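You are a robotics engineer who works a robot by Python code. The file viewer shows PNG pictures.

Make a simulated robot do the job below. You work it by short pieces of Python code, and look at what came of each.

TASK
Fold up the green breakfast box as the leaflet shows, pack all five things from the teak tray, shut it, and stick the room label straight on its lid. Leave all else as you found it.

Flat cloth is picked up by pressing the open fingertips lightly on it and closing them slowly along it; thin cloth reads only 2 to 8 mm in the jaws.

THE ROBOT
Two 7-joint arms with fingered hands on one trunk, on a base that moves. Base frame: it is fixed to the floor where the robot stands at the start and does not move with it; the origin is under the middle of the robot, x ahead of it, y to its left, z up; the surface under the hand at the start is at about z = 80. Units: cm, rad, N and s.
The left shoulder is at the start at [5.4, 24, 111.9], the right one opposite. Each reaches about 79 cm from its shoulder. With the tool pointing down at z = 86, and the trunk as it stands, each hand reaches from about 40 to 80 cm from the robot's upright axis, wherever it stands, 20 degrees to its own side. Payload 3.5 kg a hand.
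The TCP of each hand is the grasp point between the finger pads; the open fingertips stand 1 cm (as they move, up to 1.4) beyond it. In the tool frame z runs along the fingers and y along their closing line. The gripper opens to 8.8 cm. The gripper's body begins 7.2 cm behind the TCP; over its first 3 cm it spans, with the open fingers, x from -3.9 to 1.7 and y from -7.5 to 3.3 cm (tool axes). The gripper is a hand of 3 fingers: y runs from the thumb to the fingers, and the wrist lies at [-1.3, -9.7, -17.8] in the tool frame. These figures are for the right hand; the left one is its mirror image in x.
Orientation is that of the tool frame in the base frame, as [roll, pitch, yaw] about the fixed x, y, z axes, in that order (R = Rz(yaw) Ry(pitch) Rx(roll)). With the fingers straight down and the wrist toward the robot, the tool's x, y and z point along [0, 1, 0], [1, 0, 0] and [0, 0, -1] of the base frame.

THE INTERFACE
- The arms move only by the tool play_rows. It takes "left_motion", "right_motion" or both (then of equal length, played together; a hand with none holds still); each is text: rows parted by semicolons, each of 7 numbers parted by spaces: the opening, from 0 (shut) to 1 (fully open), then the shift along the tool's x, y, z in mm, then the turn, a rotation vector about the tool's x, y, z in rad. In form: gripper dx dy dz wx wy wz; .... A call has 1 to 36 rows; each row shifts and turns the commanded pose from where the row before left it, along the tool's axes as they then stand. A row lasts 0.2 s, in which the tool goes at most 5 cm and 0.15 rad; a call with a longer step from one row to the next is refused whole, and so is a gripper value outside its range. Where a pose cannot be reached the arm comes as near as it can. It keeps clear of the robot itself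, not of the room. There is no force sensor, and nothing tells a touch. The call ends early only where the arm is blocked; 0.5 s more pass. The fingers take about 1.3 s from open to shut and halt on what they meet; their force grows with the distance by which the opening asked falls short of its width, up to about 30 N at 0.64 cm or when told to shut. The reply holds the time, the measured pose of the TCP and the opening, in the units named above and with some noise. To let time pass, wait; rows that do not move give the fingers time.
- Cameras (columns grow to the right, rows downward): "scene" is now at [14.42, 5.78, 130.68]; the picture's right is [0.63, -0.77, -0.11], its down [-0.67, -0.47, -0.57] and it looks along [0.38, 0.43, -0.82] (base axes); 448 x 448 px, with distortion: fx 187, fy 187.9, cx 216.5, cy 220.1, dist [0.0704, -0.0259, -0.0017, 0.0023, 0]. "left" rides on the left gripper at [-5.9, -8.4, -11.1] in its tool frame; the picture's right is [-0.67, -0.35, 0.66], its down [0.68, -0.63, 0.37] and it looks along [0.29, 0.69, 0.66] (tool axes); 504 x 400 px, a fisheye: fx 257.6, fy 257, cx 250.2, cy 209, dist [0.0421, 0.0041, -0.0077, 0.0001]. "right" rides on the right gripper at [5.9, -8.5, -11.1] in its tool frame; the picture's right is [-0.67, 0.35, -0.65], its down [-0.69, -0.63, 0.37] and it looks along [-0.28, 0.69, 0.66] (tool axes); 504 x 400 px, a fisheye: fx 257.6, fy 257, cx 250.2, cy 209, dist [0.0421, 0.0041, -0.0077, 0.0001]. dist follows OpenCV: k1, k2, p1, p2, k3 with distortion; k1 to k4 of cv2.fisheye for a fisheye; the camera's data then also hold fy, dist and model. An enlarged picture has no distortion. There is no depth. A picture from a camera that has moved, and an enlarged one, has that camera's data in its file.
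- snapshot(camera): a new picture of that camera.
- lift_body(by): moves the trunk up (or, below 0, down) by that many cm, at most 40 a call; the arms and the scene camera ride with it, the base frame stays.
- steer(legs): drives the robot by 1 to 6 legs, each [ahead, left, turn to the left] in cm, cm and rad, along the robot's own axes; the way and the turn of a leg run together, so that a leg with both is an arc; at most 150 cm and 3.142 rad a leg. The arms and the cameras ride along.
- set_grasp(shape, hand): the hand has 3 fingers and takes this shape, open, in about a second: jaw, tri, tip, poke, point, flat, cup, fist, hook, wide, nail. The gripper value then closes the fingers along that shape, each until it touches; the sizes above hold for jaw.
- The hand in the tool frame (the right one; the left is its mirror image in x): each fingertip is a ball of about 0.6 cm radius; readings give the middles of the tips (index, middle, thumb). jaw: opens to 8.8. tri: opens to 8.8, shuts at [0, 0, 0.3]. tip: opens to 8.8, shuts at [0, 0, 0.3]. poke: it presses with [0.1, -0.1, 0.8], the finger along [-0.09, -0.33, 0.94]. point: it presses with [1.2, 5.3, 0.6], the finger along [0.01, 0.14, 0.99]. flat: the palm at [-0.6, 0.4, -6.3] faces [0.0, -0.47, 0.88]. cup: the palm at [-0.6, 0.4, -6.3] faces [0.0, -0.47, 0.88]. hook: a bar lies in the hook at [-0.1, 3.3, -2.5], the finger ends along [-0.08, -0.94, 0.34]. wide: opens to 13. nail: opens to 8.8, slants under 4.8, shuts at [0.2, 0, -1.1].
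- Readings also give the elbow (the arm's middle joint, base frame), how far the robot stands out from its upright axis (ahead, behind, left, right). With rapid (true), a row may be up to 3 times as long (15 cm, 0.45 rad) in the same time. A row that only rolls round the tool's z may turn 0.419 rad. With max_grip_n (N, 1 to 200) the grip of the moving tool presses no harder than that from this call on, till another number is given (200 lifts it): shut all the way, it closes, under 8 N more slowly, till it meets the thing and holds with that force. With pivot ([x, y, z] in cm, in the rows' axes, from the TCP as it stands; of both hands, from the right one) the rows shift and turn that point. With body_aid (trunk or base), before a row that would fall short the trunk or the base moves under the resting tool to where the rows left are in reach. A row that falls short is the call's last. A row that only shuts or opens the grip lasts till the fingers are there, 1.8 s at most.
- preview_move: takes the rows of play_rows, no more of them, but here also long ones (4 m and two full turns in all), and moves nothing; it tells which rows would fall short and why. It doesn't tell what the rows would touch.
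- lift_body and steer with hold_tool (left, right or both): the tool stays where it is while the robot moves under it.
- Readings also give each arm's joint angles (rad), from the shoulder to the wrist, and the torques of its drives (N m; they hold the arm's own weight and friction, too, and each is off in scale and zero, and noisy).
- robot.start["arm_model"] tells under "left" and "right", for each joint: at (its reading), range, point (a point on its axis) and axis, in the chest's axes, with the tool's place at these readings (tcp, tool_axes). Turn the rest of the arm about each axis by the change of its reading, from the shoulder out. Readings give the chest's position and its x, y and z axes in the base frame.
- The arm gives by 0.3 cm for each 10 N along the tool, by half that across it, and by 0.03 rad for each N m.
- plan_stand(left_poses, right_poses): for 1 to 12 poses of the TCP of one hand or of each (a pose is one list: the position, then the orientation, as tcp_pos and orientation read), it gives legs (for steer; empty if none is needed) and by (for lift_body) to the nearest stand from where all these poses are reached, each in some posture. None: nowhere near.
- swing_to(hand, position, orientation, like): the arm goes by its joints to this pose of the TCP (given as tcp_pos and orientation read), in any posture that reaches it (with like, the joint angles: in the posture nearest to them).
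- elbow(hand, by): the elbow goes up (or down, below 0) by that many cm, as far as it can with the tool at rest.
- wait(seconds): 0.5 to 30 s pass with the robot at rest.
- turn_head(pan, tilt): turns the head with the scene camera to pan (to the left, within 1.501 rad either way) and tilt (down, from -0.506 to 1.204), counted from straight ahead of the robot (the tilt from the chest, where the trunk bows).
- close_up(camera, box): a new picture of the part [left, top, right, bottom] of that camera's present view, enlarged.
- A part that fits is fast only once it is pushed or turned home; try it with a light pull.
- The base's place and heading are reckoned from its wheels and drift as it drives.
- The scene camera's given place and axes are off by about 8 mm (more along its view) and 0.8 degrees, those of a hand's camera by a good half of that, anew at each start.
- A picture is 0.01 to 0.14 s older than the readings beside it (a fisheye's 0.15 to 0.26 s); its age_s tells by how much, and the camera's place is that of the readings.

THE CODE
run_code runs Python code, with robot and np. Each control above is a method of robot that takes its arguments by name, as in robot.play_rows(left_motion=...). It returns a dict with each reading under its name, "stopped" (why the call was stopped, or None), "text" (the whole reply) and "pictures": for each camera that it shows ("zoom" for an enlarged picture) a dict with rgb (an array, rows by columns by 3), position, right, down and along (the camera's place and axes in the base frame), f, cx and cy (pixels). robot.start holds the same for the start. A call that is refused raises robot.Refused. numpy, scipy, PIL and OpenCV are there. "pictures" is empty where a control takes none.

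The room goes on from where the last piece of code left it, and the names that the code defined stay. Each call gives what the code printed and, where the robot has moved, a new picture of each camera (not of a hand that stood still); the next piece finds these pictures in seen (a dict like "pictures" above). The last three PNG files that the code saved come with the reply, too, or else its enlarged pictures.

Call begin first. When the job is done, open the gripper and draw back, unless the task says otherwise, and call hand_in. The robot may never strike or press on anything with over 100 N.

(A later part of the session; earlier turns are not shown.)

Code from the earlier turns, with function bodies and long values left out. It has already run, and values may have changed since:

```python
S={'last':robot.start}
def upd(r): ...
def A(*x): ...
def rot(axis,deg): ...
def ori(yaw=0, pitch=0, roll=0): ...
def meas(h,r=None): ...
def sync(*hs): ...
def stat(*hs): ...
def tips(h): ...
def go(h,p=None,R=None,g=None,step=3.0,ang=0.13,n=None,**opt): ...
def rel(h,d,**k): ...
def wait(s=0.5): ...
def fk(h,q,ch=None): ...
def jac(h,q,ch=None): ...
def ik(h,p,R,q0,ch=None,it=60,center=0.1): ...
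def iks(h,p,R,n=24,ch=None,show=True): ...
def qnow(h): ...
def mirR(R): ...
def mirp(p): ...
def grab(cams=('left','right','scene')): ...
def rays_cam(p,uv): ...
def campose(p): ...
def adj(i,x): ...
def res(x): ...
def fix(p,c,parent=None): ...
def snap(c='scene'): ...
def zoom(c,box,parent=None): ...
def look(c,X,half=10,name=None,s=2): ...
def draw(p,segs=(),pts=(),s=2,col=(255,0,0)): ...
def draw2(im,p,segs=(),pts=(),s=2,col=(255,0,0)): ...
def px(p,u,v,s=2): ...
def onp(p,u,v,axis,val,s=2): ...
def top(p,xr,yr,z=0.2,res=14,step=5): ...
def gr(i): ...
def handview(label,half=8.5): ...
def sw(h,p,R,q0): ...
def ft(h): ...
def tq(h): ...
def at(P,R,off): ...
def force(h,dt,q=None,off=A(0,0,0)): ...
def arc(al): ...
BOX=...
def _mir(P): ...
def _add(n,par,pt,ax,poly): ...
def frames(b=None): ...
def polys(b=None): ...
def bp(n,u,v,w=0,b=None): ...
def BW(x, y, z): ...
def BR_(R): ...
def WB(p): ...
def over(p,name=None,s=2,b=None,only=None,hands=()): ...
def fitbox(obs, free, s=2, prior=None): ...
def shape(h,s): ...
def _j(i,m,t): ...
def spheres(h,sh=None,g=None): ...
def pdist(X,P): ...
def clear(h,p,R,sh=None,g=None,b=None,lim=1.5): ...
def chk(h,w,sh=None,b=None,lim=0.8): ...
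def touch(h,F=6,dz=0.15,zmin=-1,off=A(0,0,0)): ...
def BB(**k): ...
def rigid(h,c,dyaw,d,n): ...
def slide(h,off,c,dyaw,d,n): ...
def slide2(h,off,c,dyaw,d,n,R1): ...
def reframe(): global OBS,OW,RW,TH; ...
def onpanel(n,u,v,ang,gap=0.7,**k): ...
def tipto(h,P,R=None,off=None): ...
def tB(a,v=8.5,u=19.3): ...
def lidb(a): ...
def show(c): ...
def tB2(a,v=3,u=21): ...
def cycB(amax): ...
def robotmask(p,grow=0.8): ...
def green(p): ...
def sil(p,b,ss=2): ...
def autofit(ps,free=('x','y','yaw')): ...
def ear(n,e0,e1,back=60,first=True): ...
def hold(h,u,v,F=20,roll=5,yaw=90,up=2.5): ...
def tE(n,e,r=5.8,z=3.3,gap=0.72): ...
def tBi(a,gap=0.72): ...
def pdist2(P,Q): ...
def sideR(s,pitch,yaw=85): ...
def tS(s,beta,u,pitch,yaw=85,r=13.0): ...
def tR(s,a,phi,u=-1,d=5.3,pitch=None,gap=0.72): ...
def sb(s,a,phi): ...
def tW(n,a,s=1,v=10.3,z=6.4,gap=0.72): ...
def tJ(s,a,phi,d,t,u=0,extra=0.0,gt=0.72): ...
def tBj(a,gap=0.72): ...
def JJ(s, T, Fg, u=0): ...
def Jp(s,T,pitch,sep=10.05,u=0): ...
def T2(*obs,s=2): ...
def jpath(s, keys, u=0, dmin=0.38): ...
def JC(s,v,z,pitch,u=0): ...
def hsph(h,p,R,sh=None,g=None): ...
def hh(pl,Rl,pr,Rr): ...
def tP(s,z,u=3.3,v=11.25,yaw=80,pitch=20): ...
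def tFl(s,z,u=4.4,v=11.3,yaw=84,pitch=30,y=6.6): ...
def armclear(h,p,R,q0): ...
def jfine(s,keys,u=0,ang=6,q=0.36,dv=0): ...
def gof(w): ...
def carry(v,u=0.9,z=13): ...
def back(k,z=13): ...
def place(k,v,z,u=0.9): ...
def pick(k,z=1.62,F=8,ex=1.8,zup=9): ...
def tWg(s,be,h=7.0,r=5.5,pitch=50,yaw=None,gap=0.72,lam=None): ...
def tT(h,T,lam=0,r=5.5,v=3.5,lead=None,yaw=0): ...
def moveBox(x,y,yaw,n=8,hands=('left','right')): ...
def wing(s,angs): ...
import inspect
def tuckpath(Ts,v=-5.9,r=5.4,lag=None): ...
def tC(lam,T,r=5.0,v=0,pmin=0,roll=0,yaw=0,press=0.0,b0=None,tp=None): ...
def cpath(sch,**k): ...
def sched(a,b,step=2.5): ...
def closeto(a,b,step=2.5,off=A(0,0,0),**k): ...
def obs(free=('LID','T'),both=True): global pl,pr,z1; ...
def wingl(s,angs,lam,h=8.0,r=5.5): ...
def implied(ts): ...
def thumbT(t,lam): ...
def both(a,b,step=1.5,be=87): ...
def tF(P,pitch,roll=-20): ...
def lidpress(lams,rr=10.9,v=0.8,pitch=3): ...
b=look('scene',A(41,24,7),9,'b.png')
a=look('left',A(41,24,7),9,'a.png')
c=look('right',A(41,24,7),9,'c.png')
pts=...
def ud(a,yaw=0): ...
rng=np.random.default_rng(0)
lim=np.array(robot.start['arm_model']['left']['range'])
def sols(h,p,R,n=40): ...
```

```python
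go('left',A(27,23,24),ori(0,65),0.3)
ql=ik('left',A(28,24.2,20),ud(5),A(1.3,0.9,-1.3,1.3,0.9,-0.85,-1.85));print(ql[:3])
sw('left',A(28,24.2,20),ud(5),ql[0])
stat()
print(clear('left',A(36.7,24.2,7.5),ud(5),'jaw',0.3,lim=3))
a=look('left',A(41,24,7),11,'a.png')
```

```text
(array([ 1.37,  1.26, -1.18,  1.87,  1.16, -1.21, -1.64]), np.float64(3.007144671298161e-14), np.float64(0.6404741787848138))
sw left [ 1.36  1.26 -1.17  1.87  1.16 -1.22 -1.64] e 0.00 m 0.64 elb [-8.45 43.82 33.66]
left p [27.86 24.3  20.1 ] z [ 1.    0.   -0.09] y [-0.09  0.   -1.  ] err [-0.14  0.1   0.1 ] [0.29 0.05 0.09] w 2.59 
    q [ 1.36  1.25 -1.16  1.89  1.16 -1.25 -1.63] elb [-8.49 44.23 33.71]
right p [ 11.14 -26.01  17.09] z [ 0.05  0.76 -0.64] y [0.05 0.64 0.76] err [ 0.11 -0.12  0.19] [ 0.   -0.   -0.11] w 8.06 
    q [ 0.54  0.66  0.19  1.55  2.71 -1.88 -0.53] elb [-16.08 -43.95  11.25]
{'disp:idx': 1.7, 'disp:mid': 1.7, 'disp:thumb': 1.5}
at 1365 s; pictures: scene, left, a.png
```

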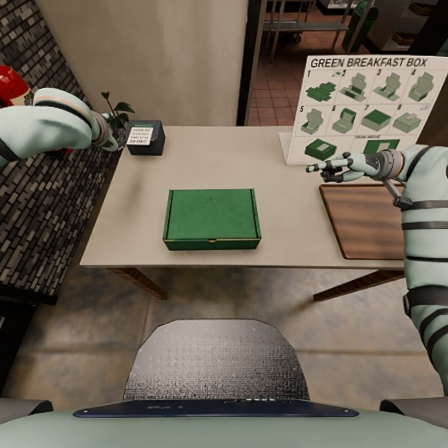

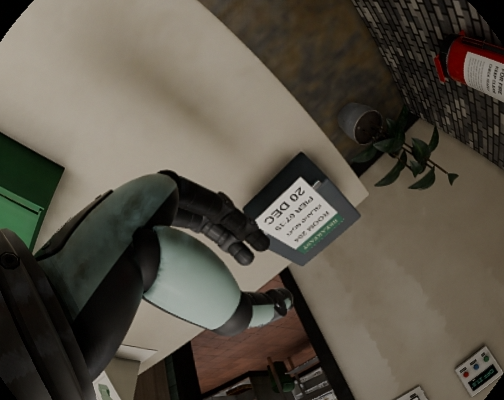

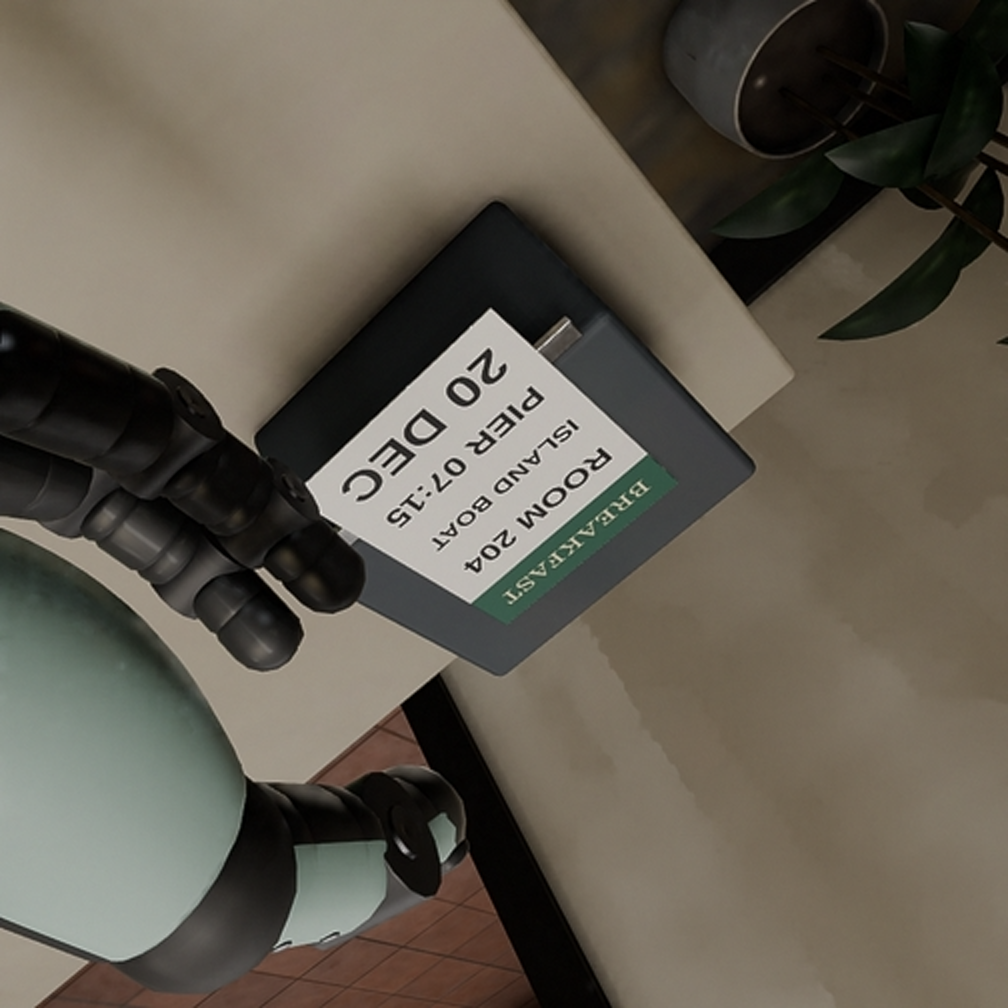

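```python
a0=a
print('FL',onp(a,678,483,'z',7.5),'FR',onp(a,510,624,'z',7.5),'NL',onp(a,491,308,'z',7.5))
go('left',A(30,24.2,12),ud(3),0.3)
go('left',A(32.3,24.2,7.6),ud(3),0.3)
wait(1);stat();print(tips('left'))
a=look('left',A(40,24,7.5),9,'a.png')
c=look('right',A(37,24,7),7,'c.png')
b=look('scene',A(39,24,7),9,'b.png')
```

```text
FL [47.38 28.54  7.5 ] FR [47.16 21.13  7.5 ] NL [36.11 28.76  7.5 ]
left p [32.17 24.    7.52] z [ 1.    0.   -0.06] y [-0.06 -0.   -1.  ] err [-0.13 -0.2  -0.08] [-0.06  0.33  0.04] w 2.59 
    q [ 1.17  1.02 -1.21  1.58  0.78 -0.98 -1.64] elb [-6.45 40.97 25.95]
right p [ 11.05 -25.94  16.89] z [ 0.05  0.76 -0.64] y [0.05 0.64 0.76] err [ 0.02 -0.05 -0.01] [ 0.   -0.   -0.11] w 8.06 
    q [ 0.54  0.66  0.19  1.55  2.71 -1.88 -0.53] elb [-16.08 -43.95  11.25]
[[32.36 24.48  5.58]
 [32.47 23.1   5.59]
 [32.41 24.    9.57]]
at 1368 s; pictures: scene, left, a.png, c.png, b.png
```

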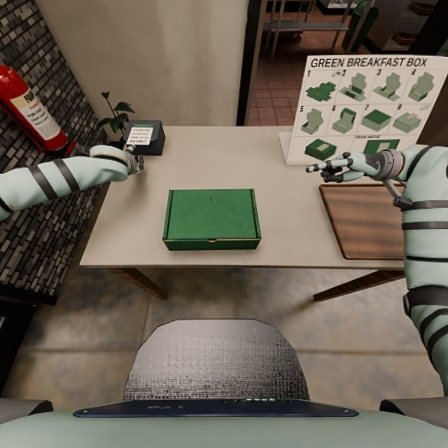

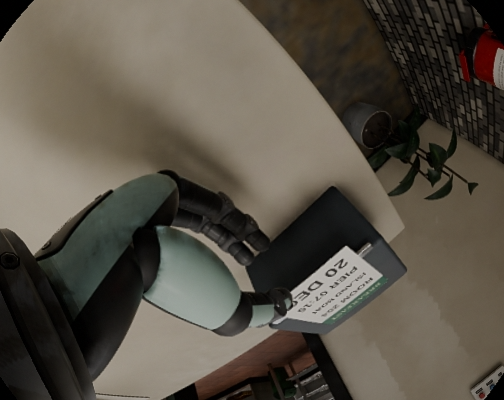

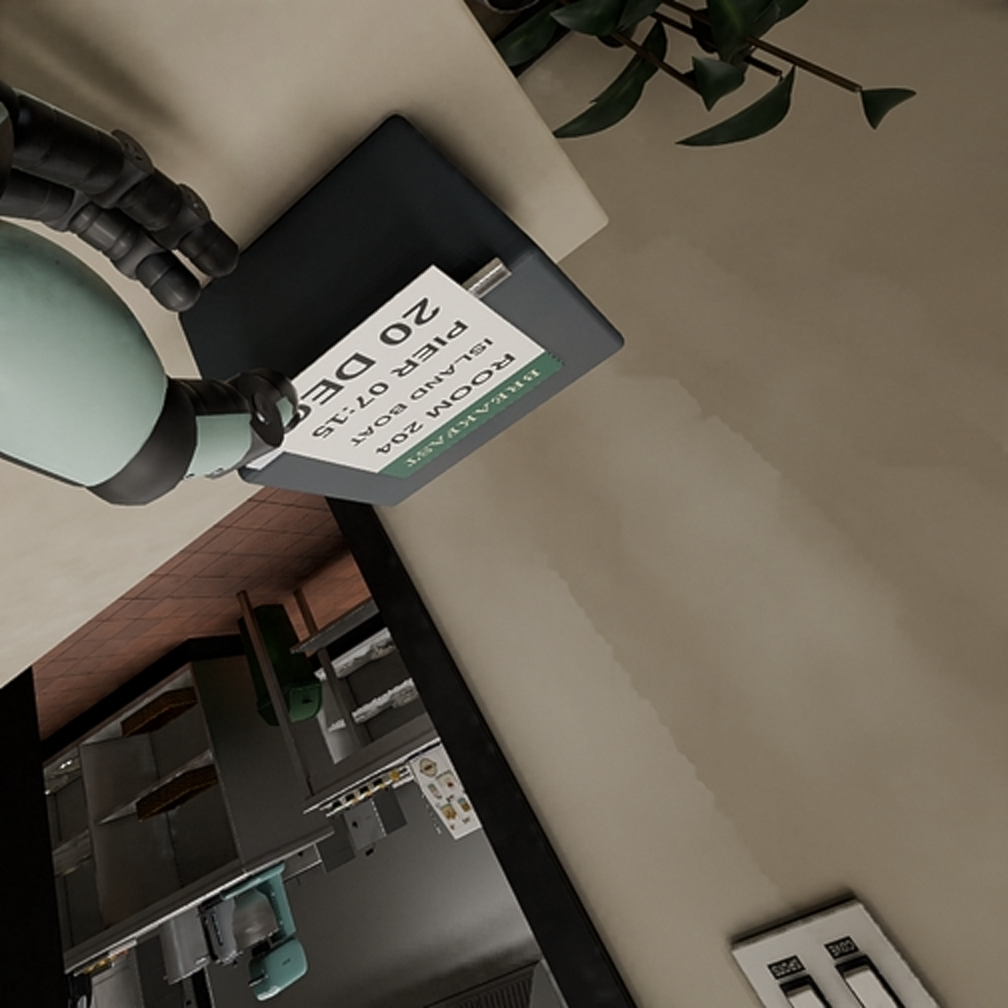

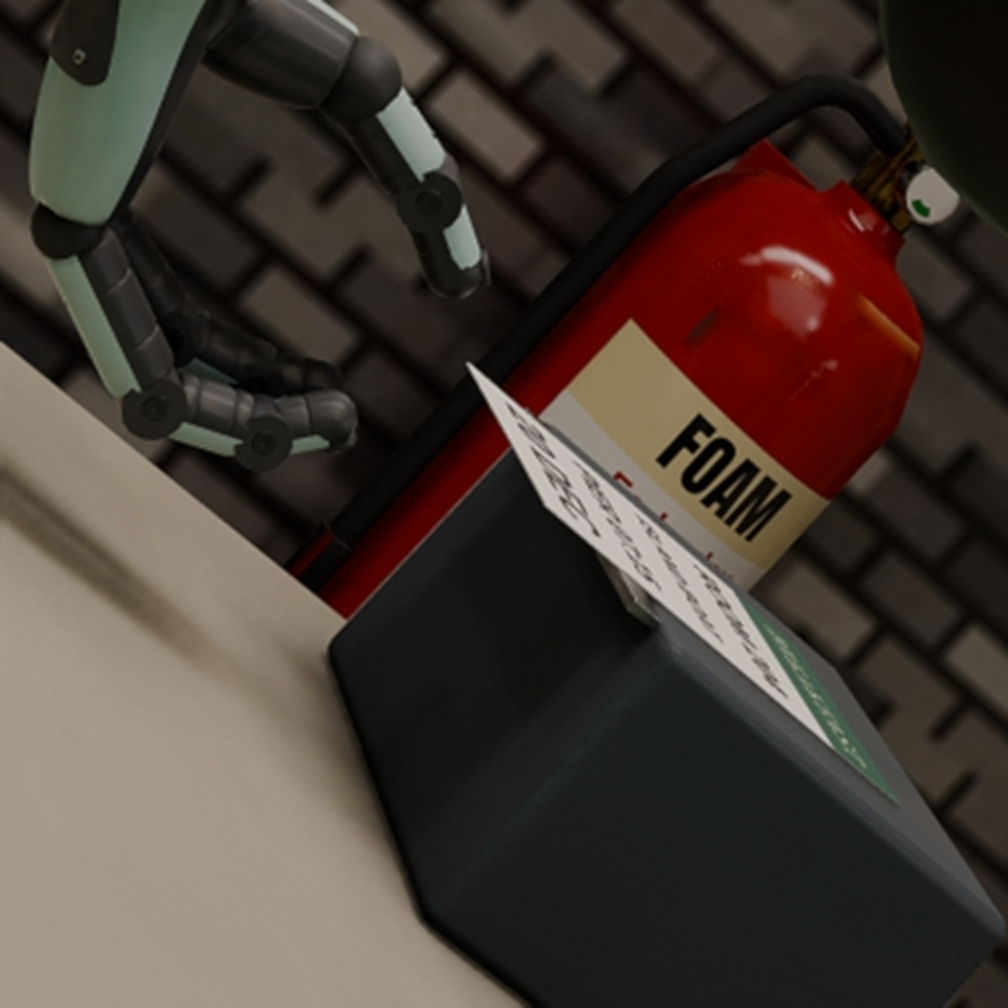

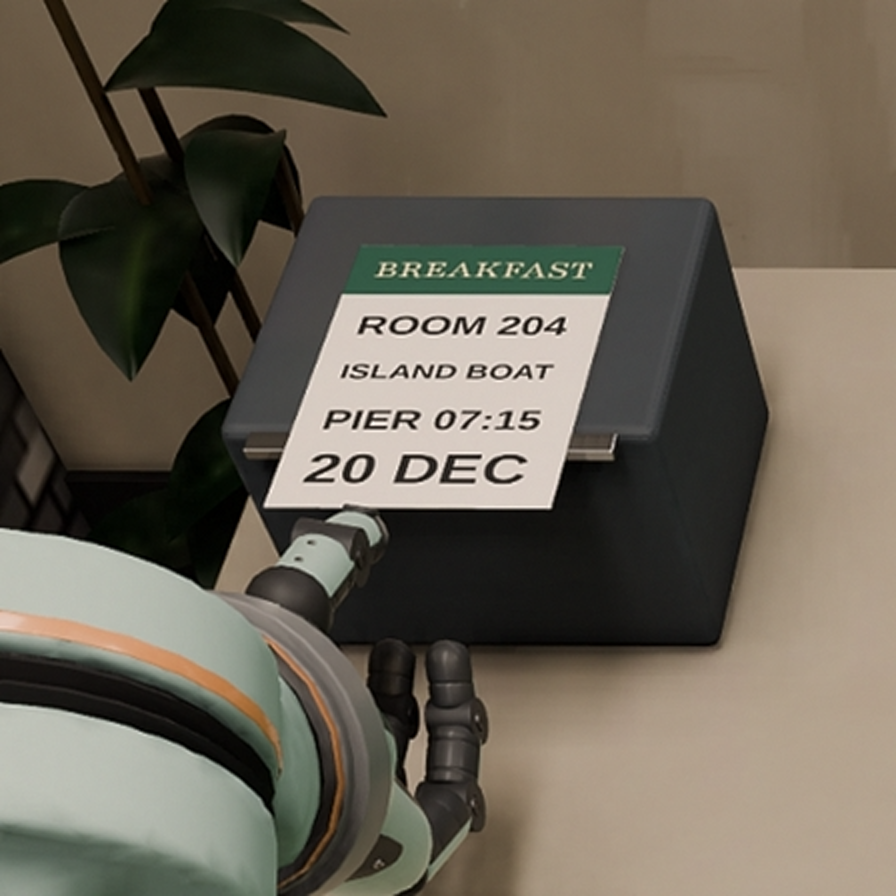

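```python
print('NL',T2((a0,491,308),(a,432,265)),T2((a,432,265),(c,467,362)),T2((b,264,508),(c,467,362)))
print('FL',T2((a0,678,483),(a,566,364)))
print('FR',T2((a0,510,624),(a,400,480)))
print('NR',T2((b,551,509),(c,546,509)))
print('thumb',T2((b,366,527),(c,458,270)),'mid',T2((b,449,662),(c,330,418)),'idx',T2((b,392,662),(c,318,385)))
print(tips('left'))
for k,(u,v) in dict(NL=(432,265),FL=(566,364),FR=(400,480)).items(): print(k,onp(a,u,v,'z',7.5))
```

```text
NL (array([35.85, 28.56,  7.74]), [np.float64(0.21615038448494073), np.float64(0.21615038448494275)]) (array([36.19, 28.3 ,  7.57]), [np.float64(0.0573075152156468), np.float64(0.057307515215652124)]) (array([35.93, 27.99,  7.54]), [np.float64(0.19193247477874592), np.float64(0.19193247477875613)])
FL (array([46.97, 28.44,  7.77]), [np.float64(0.12865083060181884), np.float64(0.1286508306018152)])
FR (array([46.34, 21.12,  7.97]), [np.float64(0.2554346747390079), np.float64(0.2554346747390022)])
NR (array([35.96, 20.44,  7.46]), [np.float64(0.189009860353854), np.float64(0.1890098603538655)])
thumb (array([32.42, 23.81,  9.57]), [np.float64(0.0816048067169715), np.float64(0.08160480671697105)]) mid (array([32.21, 23.04,  5.61]), [np.float64(0.16761573086101791), np.float64(0.16761573086101897)]) idx (array([32.12, 24.5 ,  5.69]), [np.float64(0.17299460167800765), np.float64(0.17299460167800712)])
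[[32.36 24.48  5.58]
 [32.47 23.1   5.59]
 [32.41 24.    9.57]]
NL [36.21 28.3   7.5 ]
FL [47.83 28.25  7.5 ]
FR [47.63 20.37  7.5 ]
at 1368 s; pictures: none, as the robot has not moved
```

```python
go('left',A(37.0,24.55,7.65),ud(2),0.3,n=4)
wait(0.7);stat();print(tips('left'))
a=look('left',A(40,24,7.5),8,'a.png')
c=look('right',A(37,24,7),5,'c.png')
b=look('scene',A(39,24,7),9,'b.png')
```

```text
left p [36.95 24.52  7.71] z [ 1.    0.   -0.04] y [-0.04 -0.   -1.  ] err [-0.05 -0.03  0.06] [-0.06  0.07  0.04] w 2.59 
    q [ 1.24  0.92 -1.24  1.32  0.82 -0.84 -1.79] elb [-4.17 38.21 25.81]
right p [ 11.04 -25.95  16.89] z [ 0.05  0.76 -0.64] y [0.05 0.64 0.76] err [ 0.02 -0.06 -0.01] [ 0.   -0.   -0.11] w 8.06 
    q [ 0.54  0.66  0.19  1.55  2.71 -1.88 -0.53] elb [-16.08 -43.95  11.25]
[[37.18 25.    5.77]
 [37.3  23.62  5.79]
 [37.15 24.51  9.76]]
at 1370 s; pictures: scene, left, a.png, c.png, b.png
```

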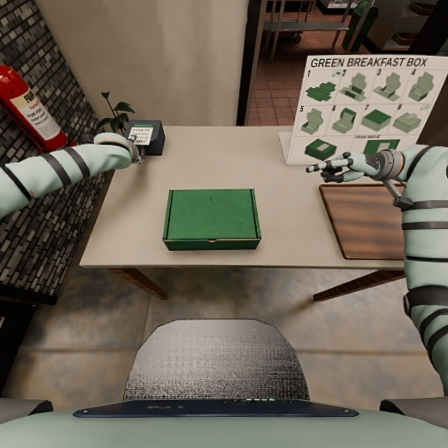

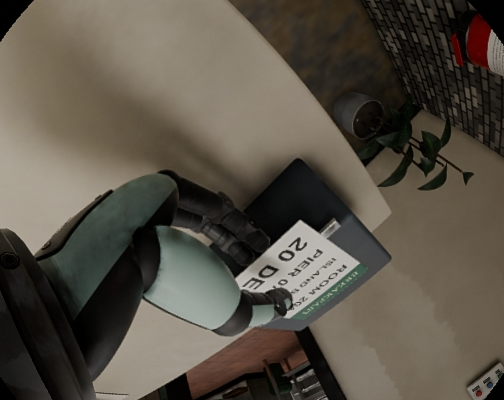

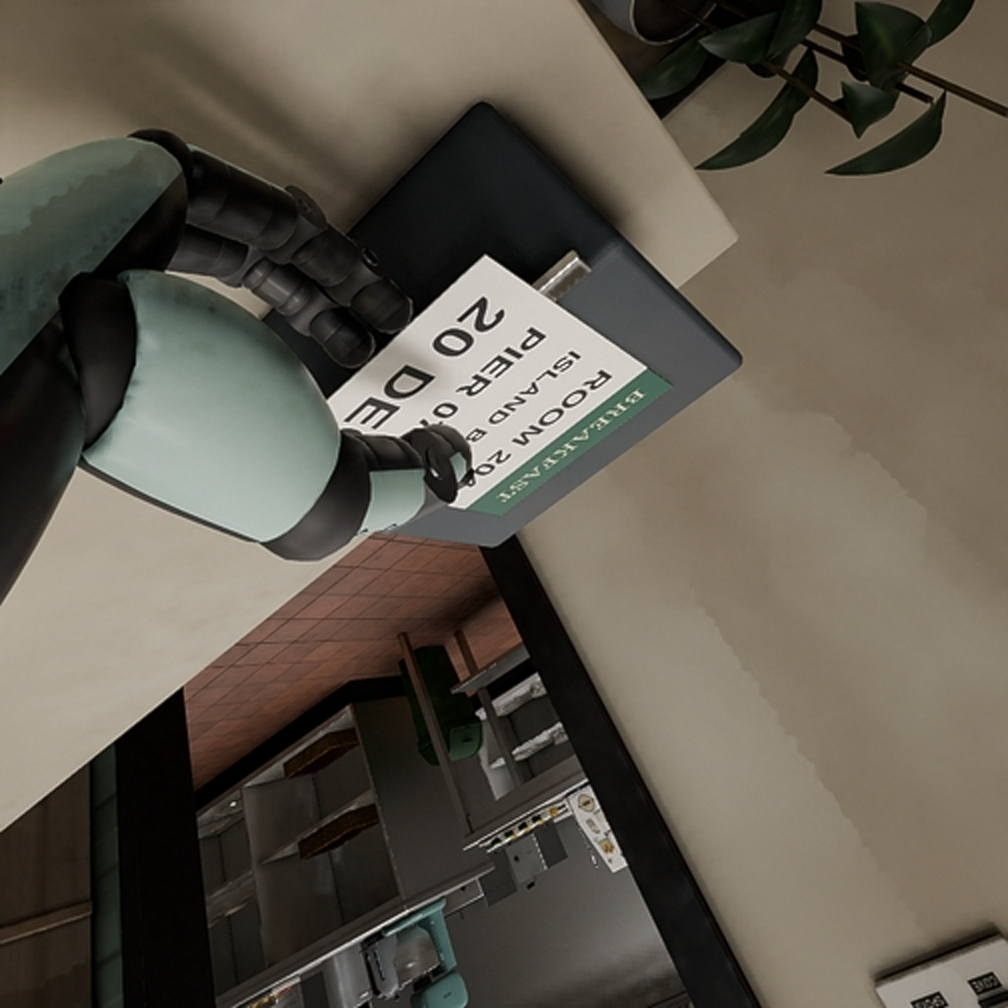

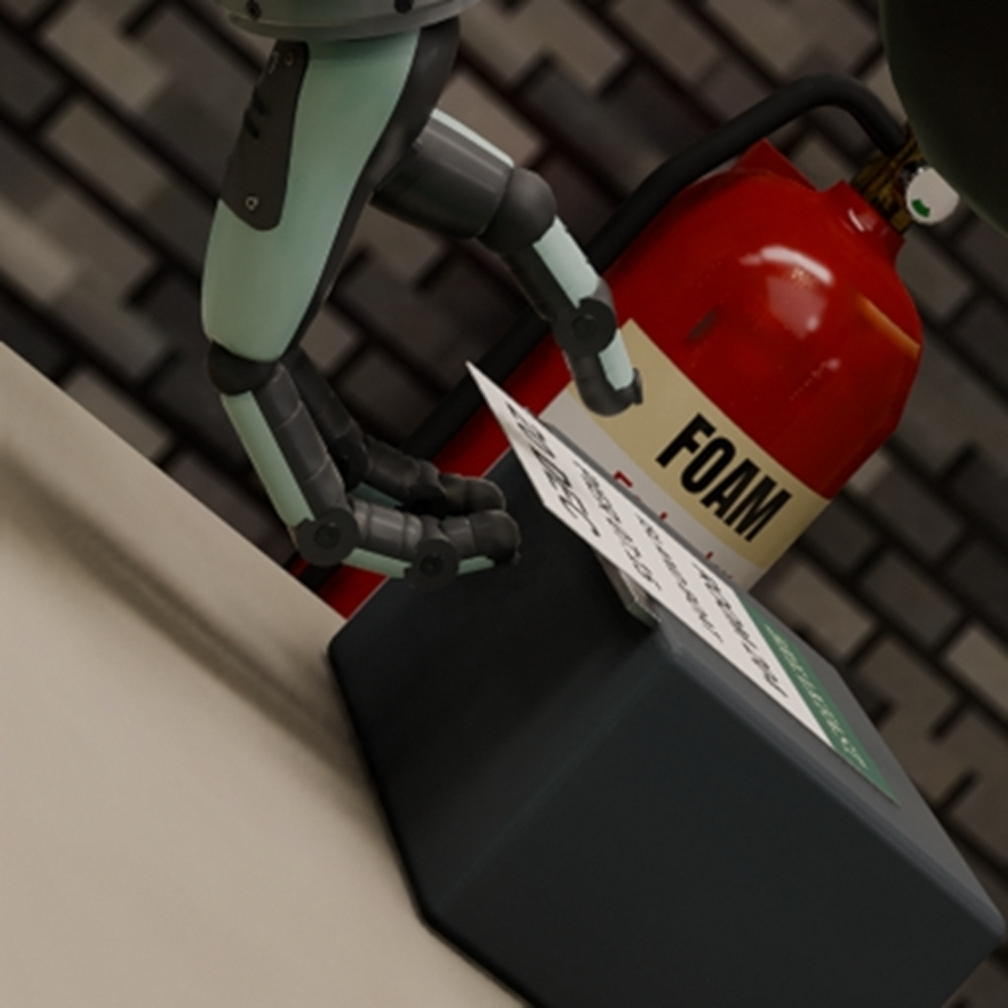

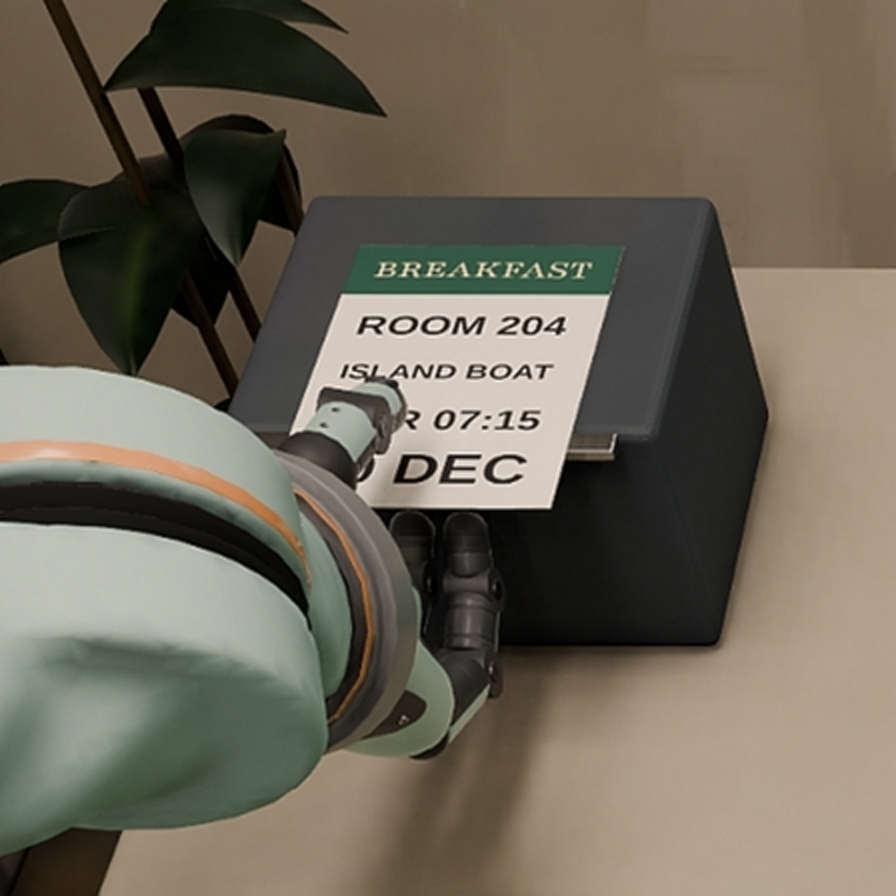

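```python
rel('left',(0,0,-0.18),n=1,check=False)
go('left',g=0,n=1,max_grip_n=6,check=False);wait(1.5)
stat();print(tips('left'))
a=look('left',A(40,24,7.5),8,'a.png')
c=look('right',A(38,24,7),6,'c.png')
b=look('scene',A(39,24,7),9,'b.png')
```

```text
left p [36.97 24.58  7.5 ] z [ 1.    0.   -0.03] y [-0.03 -0.   -1.  ] err [-0.03  0.03  0.03] [-0.06 -0.1   0.21] w 0.0 
    q [ 1.24  0.92 -1.24  1.32  0.81 -0.84 -1.79] elb [-4.12 38.11 25.61]
right p [ 11.04 -25.95  16.89] z [ 0.05  0.76 -0.64] y [0.05 0.64 0.76] err [ 0.02 -0.06 -0.01] [ 0.   -0.   -0.11] w 8.06 
    q [ 0.54  0.66  0.19  1.55  2.71 -1.88 -0.53] elb [-16.08 -43.95  11.25]
[[37.27 24.94  7.23]
 [37.2  23.69  7.34]
 [37.24 24.63  8.19]]
at 1373 s; pictures: scene, left, a.png, c.png, b.png
```

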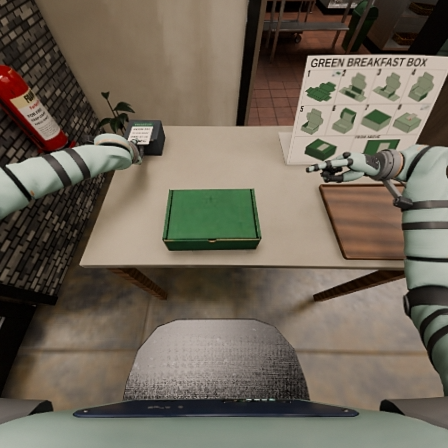

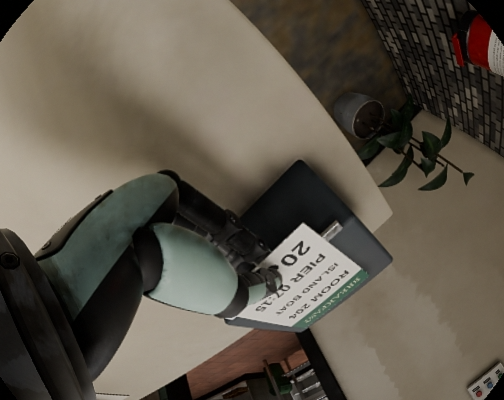

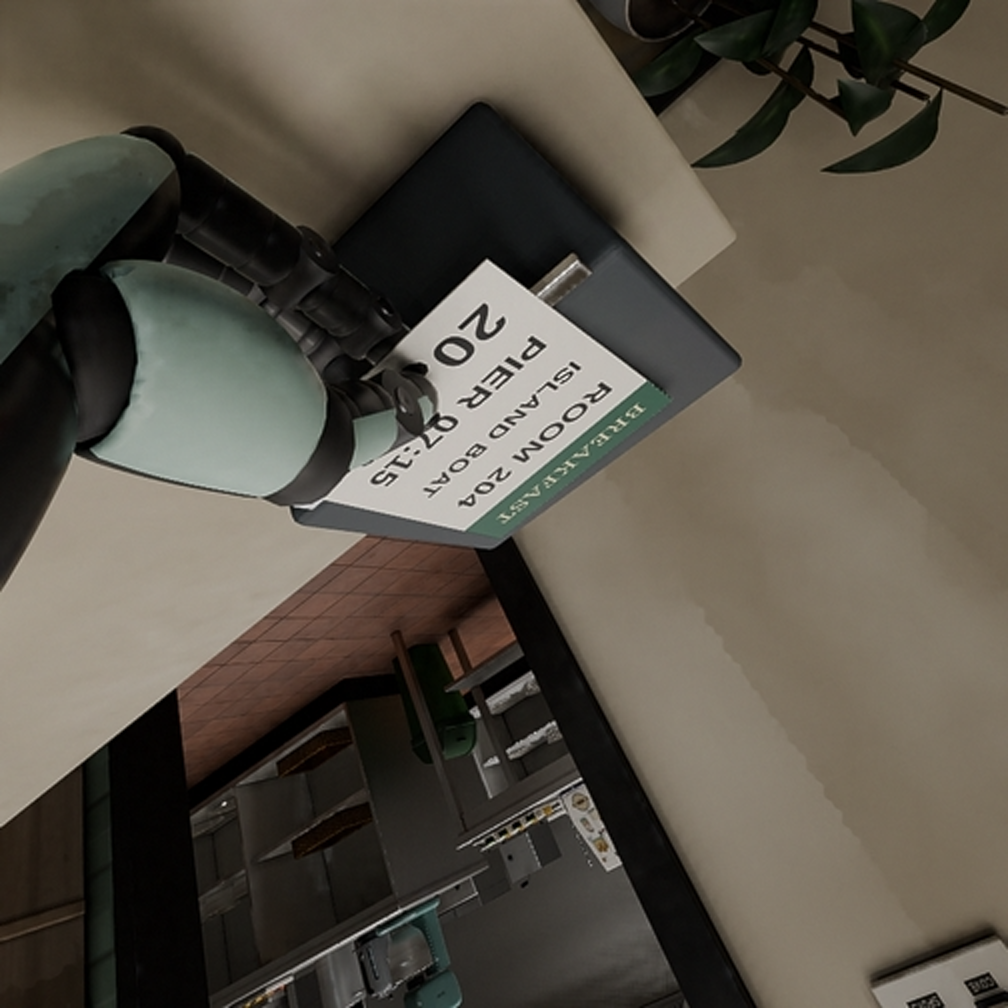

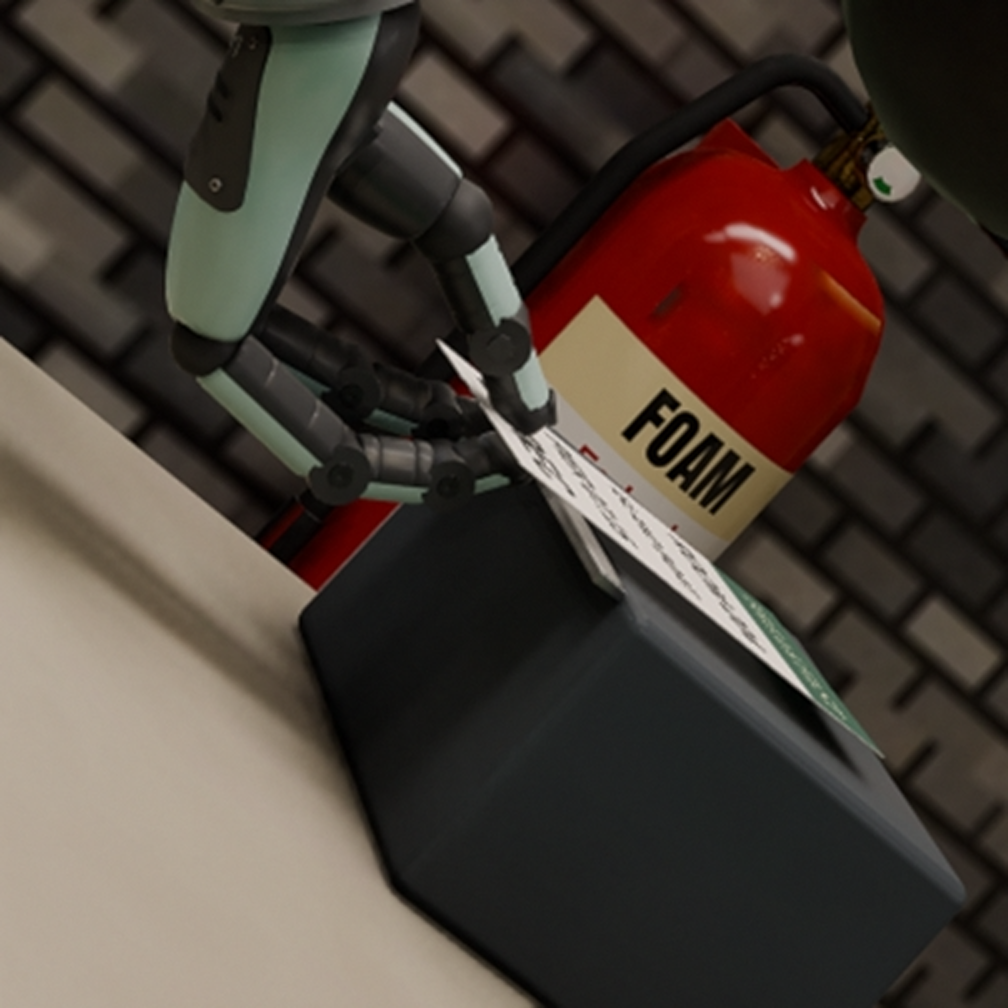

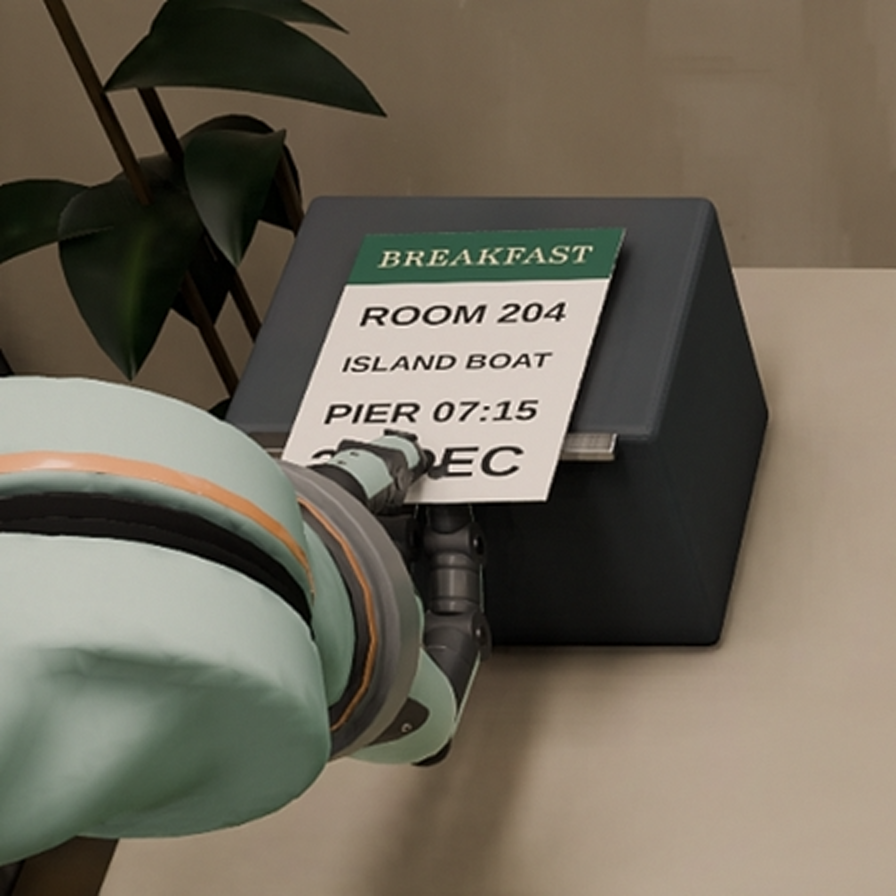

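```python
rel('left',(-0.5,0,1.5),n=4,check=False)
rel('left',(-3,0,3),n=5,check=False)
stat();print(tips('left'))
a=look('left',A(38,24,12),8,'a.png')
c=look('right',A(38,24,10),8,'c.png')
b=look('scene',A(38,24,10),10,'b.png')
```

```text
left p [33.45 24.62 12.06] z [ 1.    0.   -0.04] y [-0.04 -0.   -1.  ] err [-0.05  0.07  0.09] [-0.11  0.07  0.04] w 0.0 
    q [ 1.25  1.06 -1.21  1.58  0.88 -0.99 -1.7 ] elb [-5.85 41.49 28.52]
right p [ 11.02 -25.94  16.9 ] z [ 0.05  0.76 -0.64] y [0.05 0.64 0.76] err [-0.01 -0.05  0.  ] [ 0.   -0.   -0.11] w 8.06 
    q [ 0.54  0.66  0.19  1.55  2.71 -1.88 -0.53] elb [-16.08 -43.95  11.25]
[[33.75 24.98 11.79]
 [33.68 23.73 11.9 ]
 [33.73 24.67 12.75]]
at 1376 s; pictures: scene, left, a.png, c.png, b.png
```

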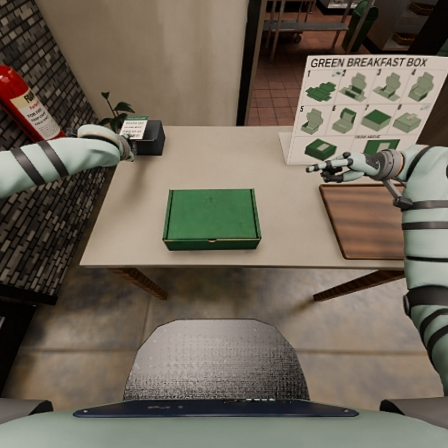

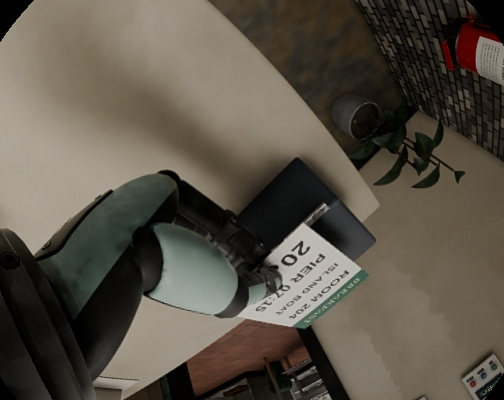

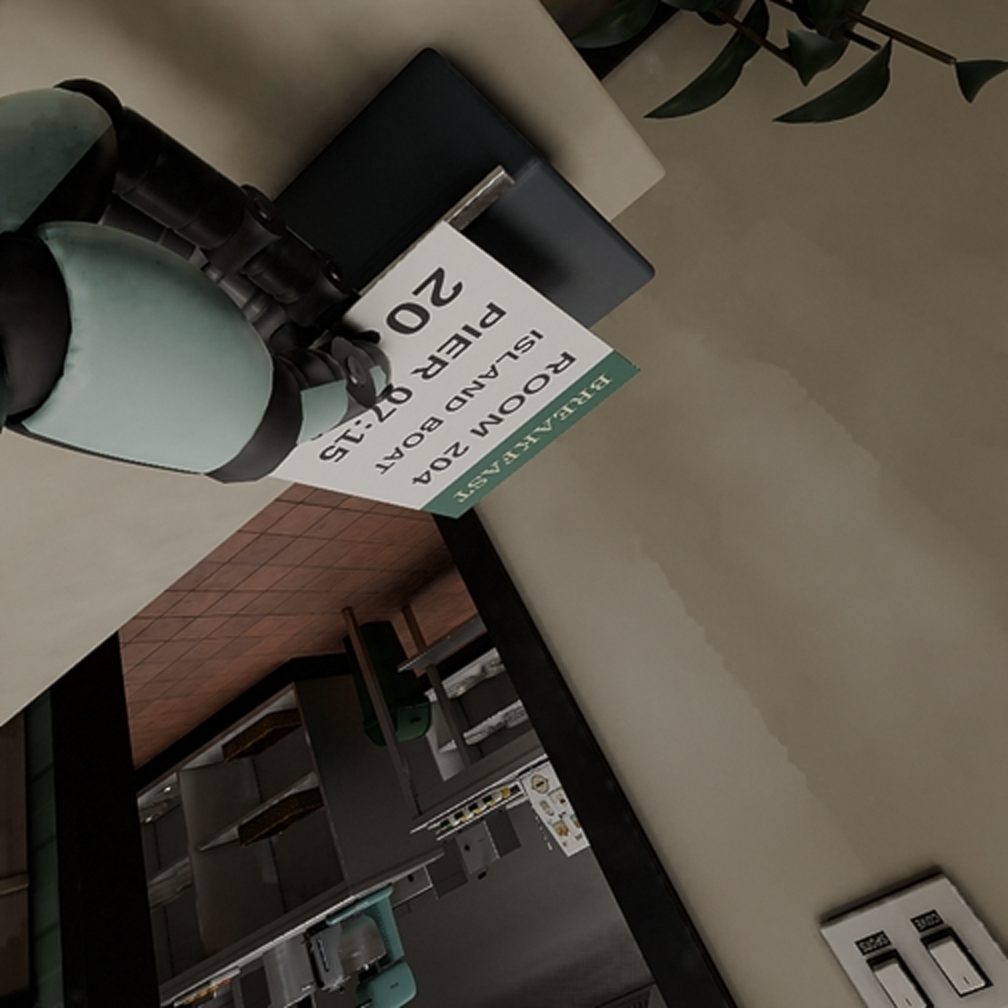

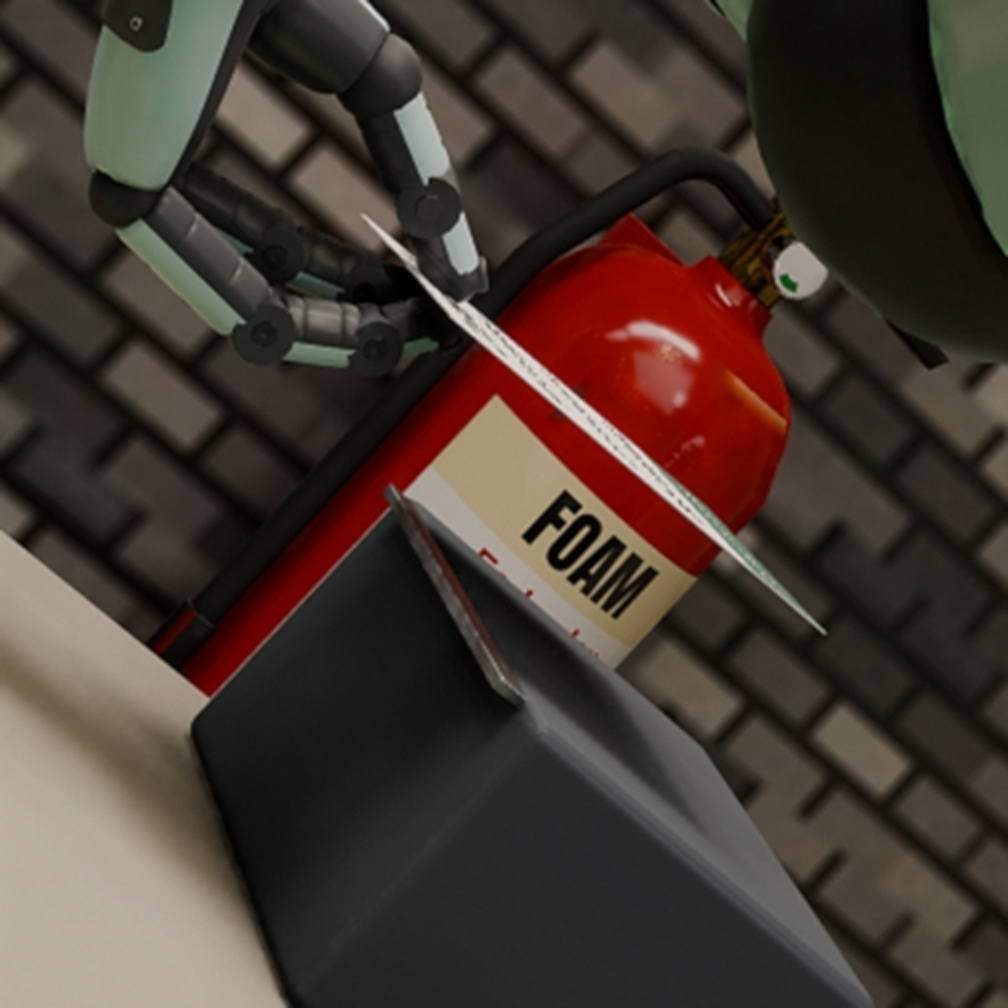

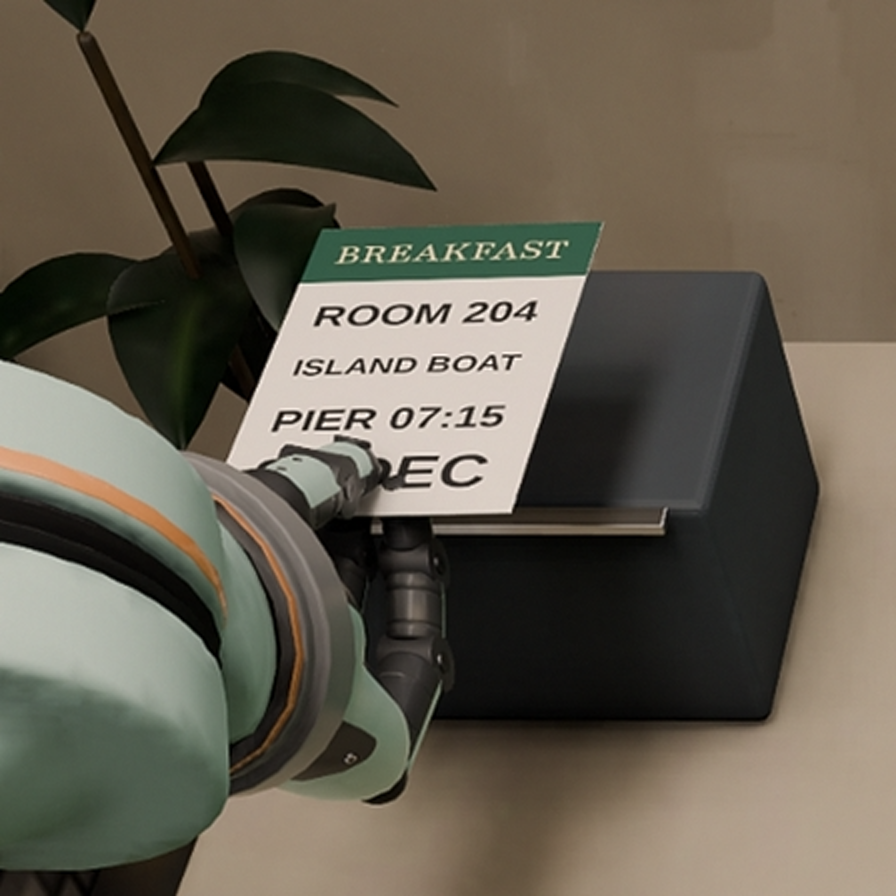

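```python
from scipy.optimize import least_squares
from scipy.spatial.transform import Rotation as Rot
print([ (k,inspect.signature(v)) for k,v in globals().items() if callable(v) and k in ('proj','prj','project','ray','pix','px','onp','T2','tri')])
LL,LW=11.35,7.55
LC={'NL':A(-LL/2,LW/2,0),'NR':A(-LL/2,-LW/2,0),'FL':A(LL/2,LW/2,0),'FR':A(LL/2,-LW/2,0)}
def rayof(p,u,v):
    X0=onp(p,u,v,'z',0.0);X1=onp(p,u,v,'z',10.0);d=X1-X0;return X0,d/np.linalg.norm(d)
def fitlab(obs,x0,w=None):
    rs=[(k,)+rayof(p,u,v) for k,p,u,v in obs]
    def res(x):
        R=Rot.from_euler('xyz',x[3:],degrees=True).as_matrix();out=[]
        for k,o,d in rs:
            X=x[:3]+R@LC[k]-o;out+=list(X-d*(X@d))
        return np.array(out)
    r=least_squares(res,x0);e=np.linalg.norm(r.fun.reshape(-1,3),axis=1)
    return r.x,e
ob=[('NL',a,443,221),('FL',a,640,370),('FR',a,457,518),('NL',c,361,213),('NR',c,462,325),('FR',c,827,634),('FL',b,322,230),('FR',b,604,222),('NR',b,513,511)]
x,e=fitlab(ob,A(38,24.4,12.4,0,0,0));print(x,e)
pm,Rm=meas('left')[:2]
Rl=Rot.from_euler('xyz',x[3:],degrees=True).as_matrix()
LIN=(Rm.T@(x[:3]-pm),Rm.T@Rl);print(LIN)
```

```text
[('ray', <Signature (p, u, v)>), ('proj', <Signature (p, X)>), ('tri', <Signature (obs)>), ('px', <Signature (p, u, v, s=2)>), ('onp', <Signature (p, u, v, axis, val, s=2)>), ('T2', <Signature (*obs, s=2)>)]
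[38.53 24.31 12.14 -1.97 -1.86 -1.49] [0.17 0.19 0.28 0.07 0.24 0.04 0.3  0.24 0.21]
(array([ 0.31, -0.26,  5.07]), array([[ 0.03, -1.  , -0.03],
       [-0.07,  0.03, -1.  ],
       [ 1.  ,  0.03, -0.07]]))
at 1376 s; pictures: none, as the robot has not moved
```

```python
ZL=7.95
def labpose(alpha,h=0.0,uf=5.68,v=-1.95,dyaw=0):
    Rl=BR_(rot('z',dyaw)@rot('y',alpha))
    c=BW(uf,v,ZL+h)-Rl@A(LL/2,0,0)
    R=Rl@LIN[1].T;return c-R@LIN[0],R
for al in (12,15,18,21,24):
    p,R=labpose(al);print(al,WB(p),R[:,2],clear('left',p,R,'jaw',0,lim=2))
go('left',A(27,16,19),ud(8),0,step=2.0)
upd(robot.steer(legs=[[-7,0,0]]));sync();stat()
q=qnow('left')
for al,h in ((12,6),(19,3),(19,0)):
    p,R=labpose(al,h);q,e1,e2,J=ik('left',p,R,q);print(q,e1,e2,np.array(J)[3])
z1=look('scene',BW(0,0,7),17,'z1.png');over(z1,'z1.png')
```

```text
12 [-4.82 -1.77 10.27] [ 0.96  0.04 -0.27] {'F:idx': 0.1, 'F:mid': -0.7, 'LID:idx': 0.2, 'LID:mid': -0.7, 'T:idx': 0.2, 'T:mid': -0.6}
15 [-4.68 -1.77 10.82] [ 0.95  0.04 -0.32] {'F:idx': 0.8, 'F:mid': -0.3, 'LID:idx': 0.9, 'LID:mid': -0.0, 'T:idx': 0.9, 'T:mid': -0.0}
18 [-4.52 -1.77 11.36] [ 0.93  0.04 -0.37] {'F:idx': 1.5, 'F:mid': 0.4, 'LID:idx': 1.6, 'LID:mid': 0.5, 'T:idx': 1.6, 'T:mid': 0.5}
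21 [-4.33 -1.77 11.89] [ 0.91  0.04 -0.42] {'F:mid': 1.1, 'LID:mid': 1.2, 'T:mid': 1.2}
24 [-4.11 -1.77 12.4 ] [ 0.88  0.04 -0.47] {'F:mid': 1.9, 'LID:mid': 1.9, 'T:mid': 1.9}
left p [19.96 16.15 18.93] z [ 0.99 -0.   -0.14] y [-0.14  0.   -0.99] err [0. 0. 0.] [0. 0. 0.] w 0.0 
    q [ 1.44  1.05 -1.19  1.88  1.22 -1.47 -1.44] elb [-11.64  39.39  32.34]
right p [  3.97 -25.99  16.94] z [ 0.06  0.76 -0.64] y [0.05 0.64 0.77] err [0. 0. 0.] [0. 0. 0.] w 8.06 
    q [ 0.54  0.66  0.19  1.55  2.71 -1.88 -0.53] elb [-23.2  -43.73  11.17]
[ 1.95  0.51 -1.62  2.03  1.63 -1.79 -0.54] 4.0219822327788384e-14 0.4795067755319784 [-5.8  20.72 40.78]
[ 1.89  0.52 -1.58  1.97  1.69 -1.74 -0.67] 3.4050260938351354e-14 0.5443825264384456 [-5.51 21.58 39.28]
[ 1.81  0.49 -1.6   1.95  1.6  -1.74 -0.66] 2.4625749824963055e-14 0.5628512239321526 [-5.17 21.41 36.62]
at 1379 s; pictures: scene, right, left, z1.png
```

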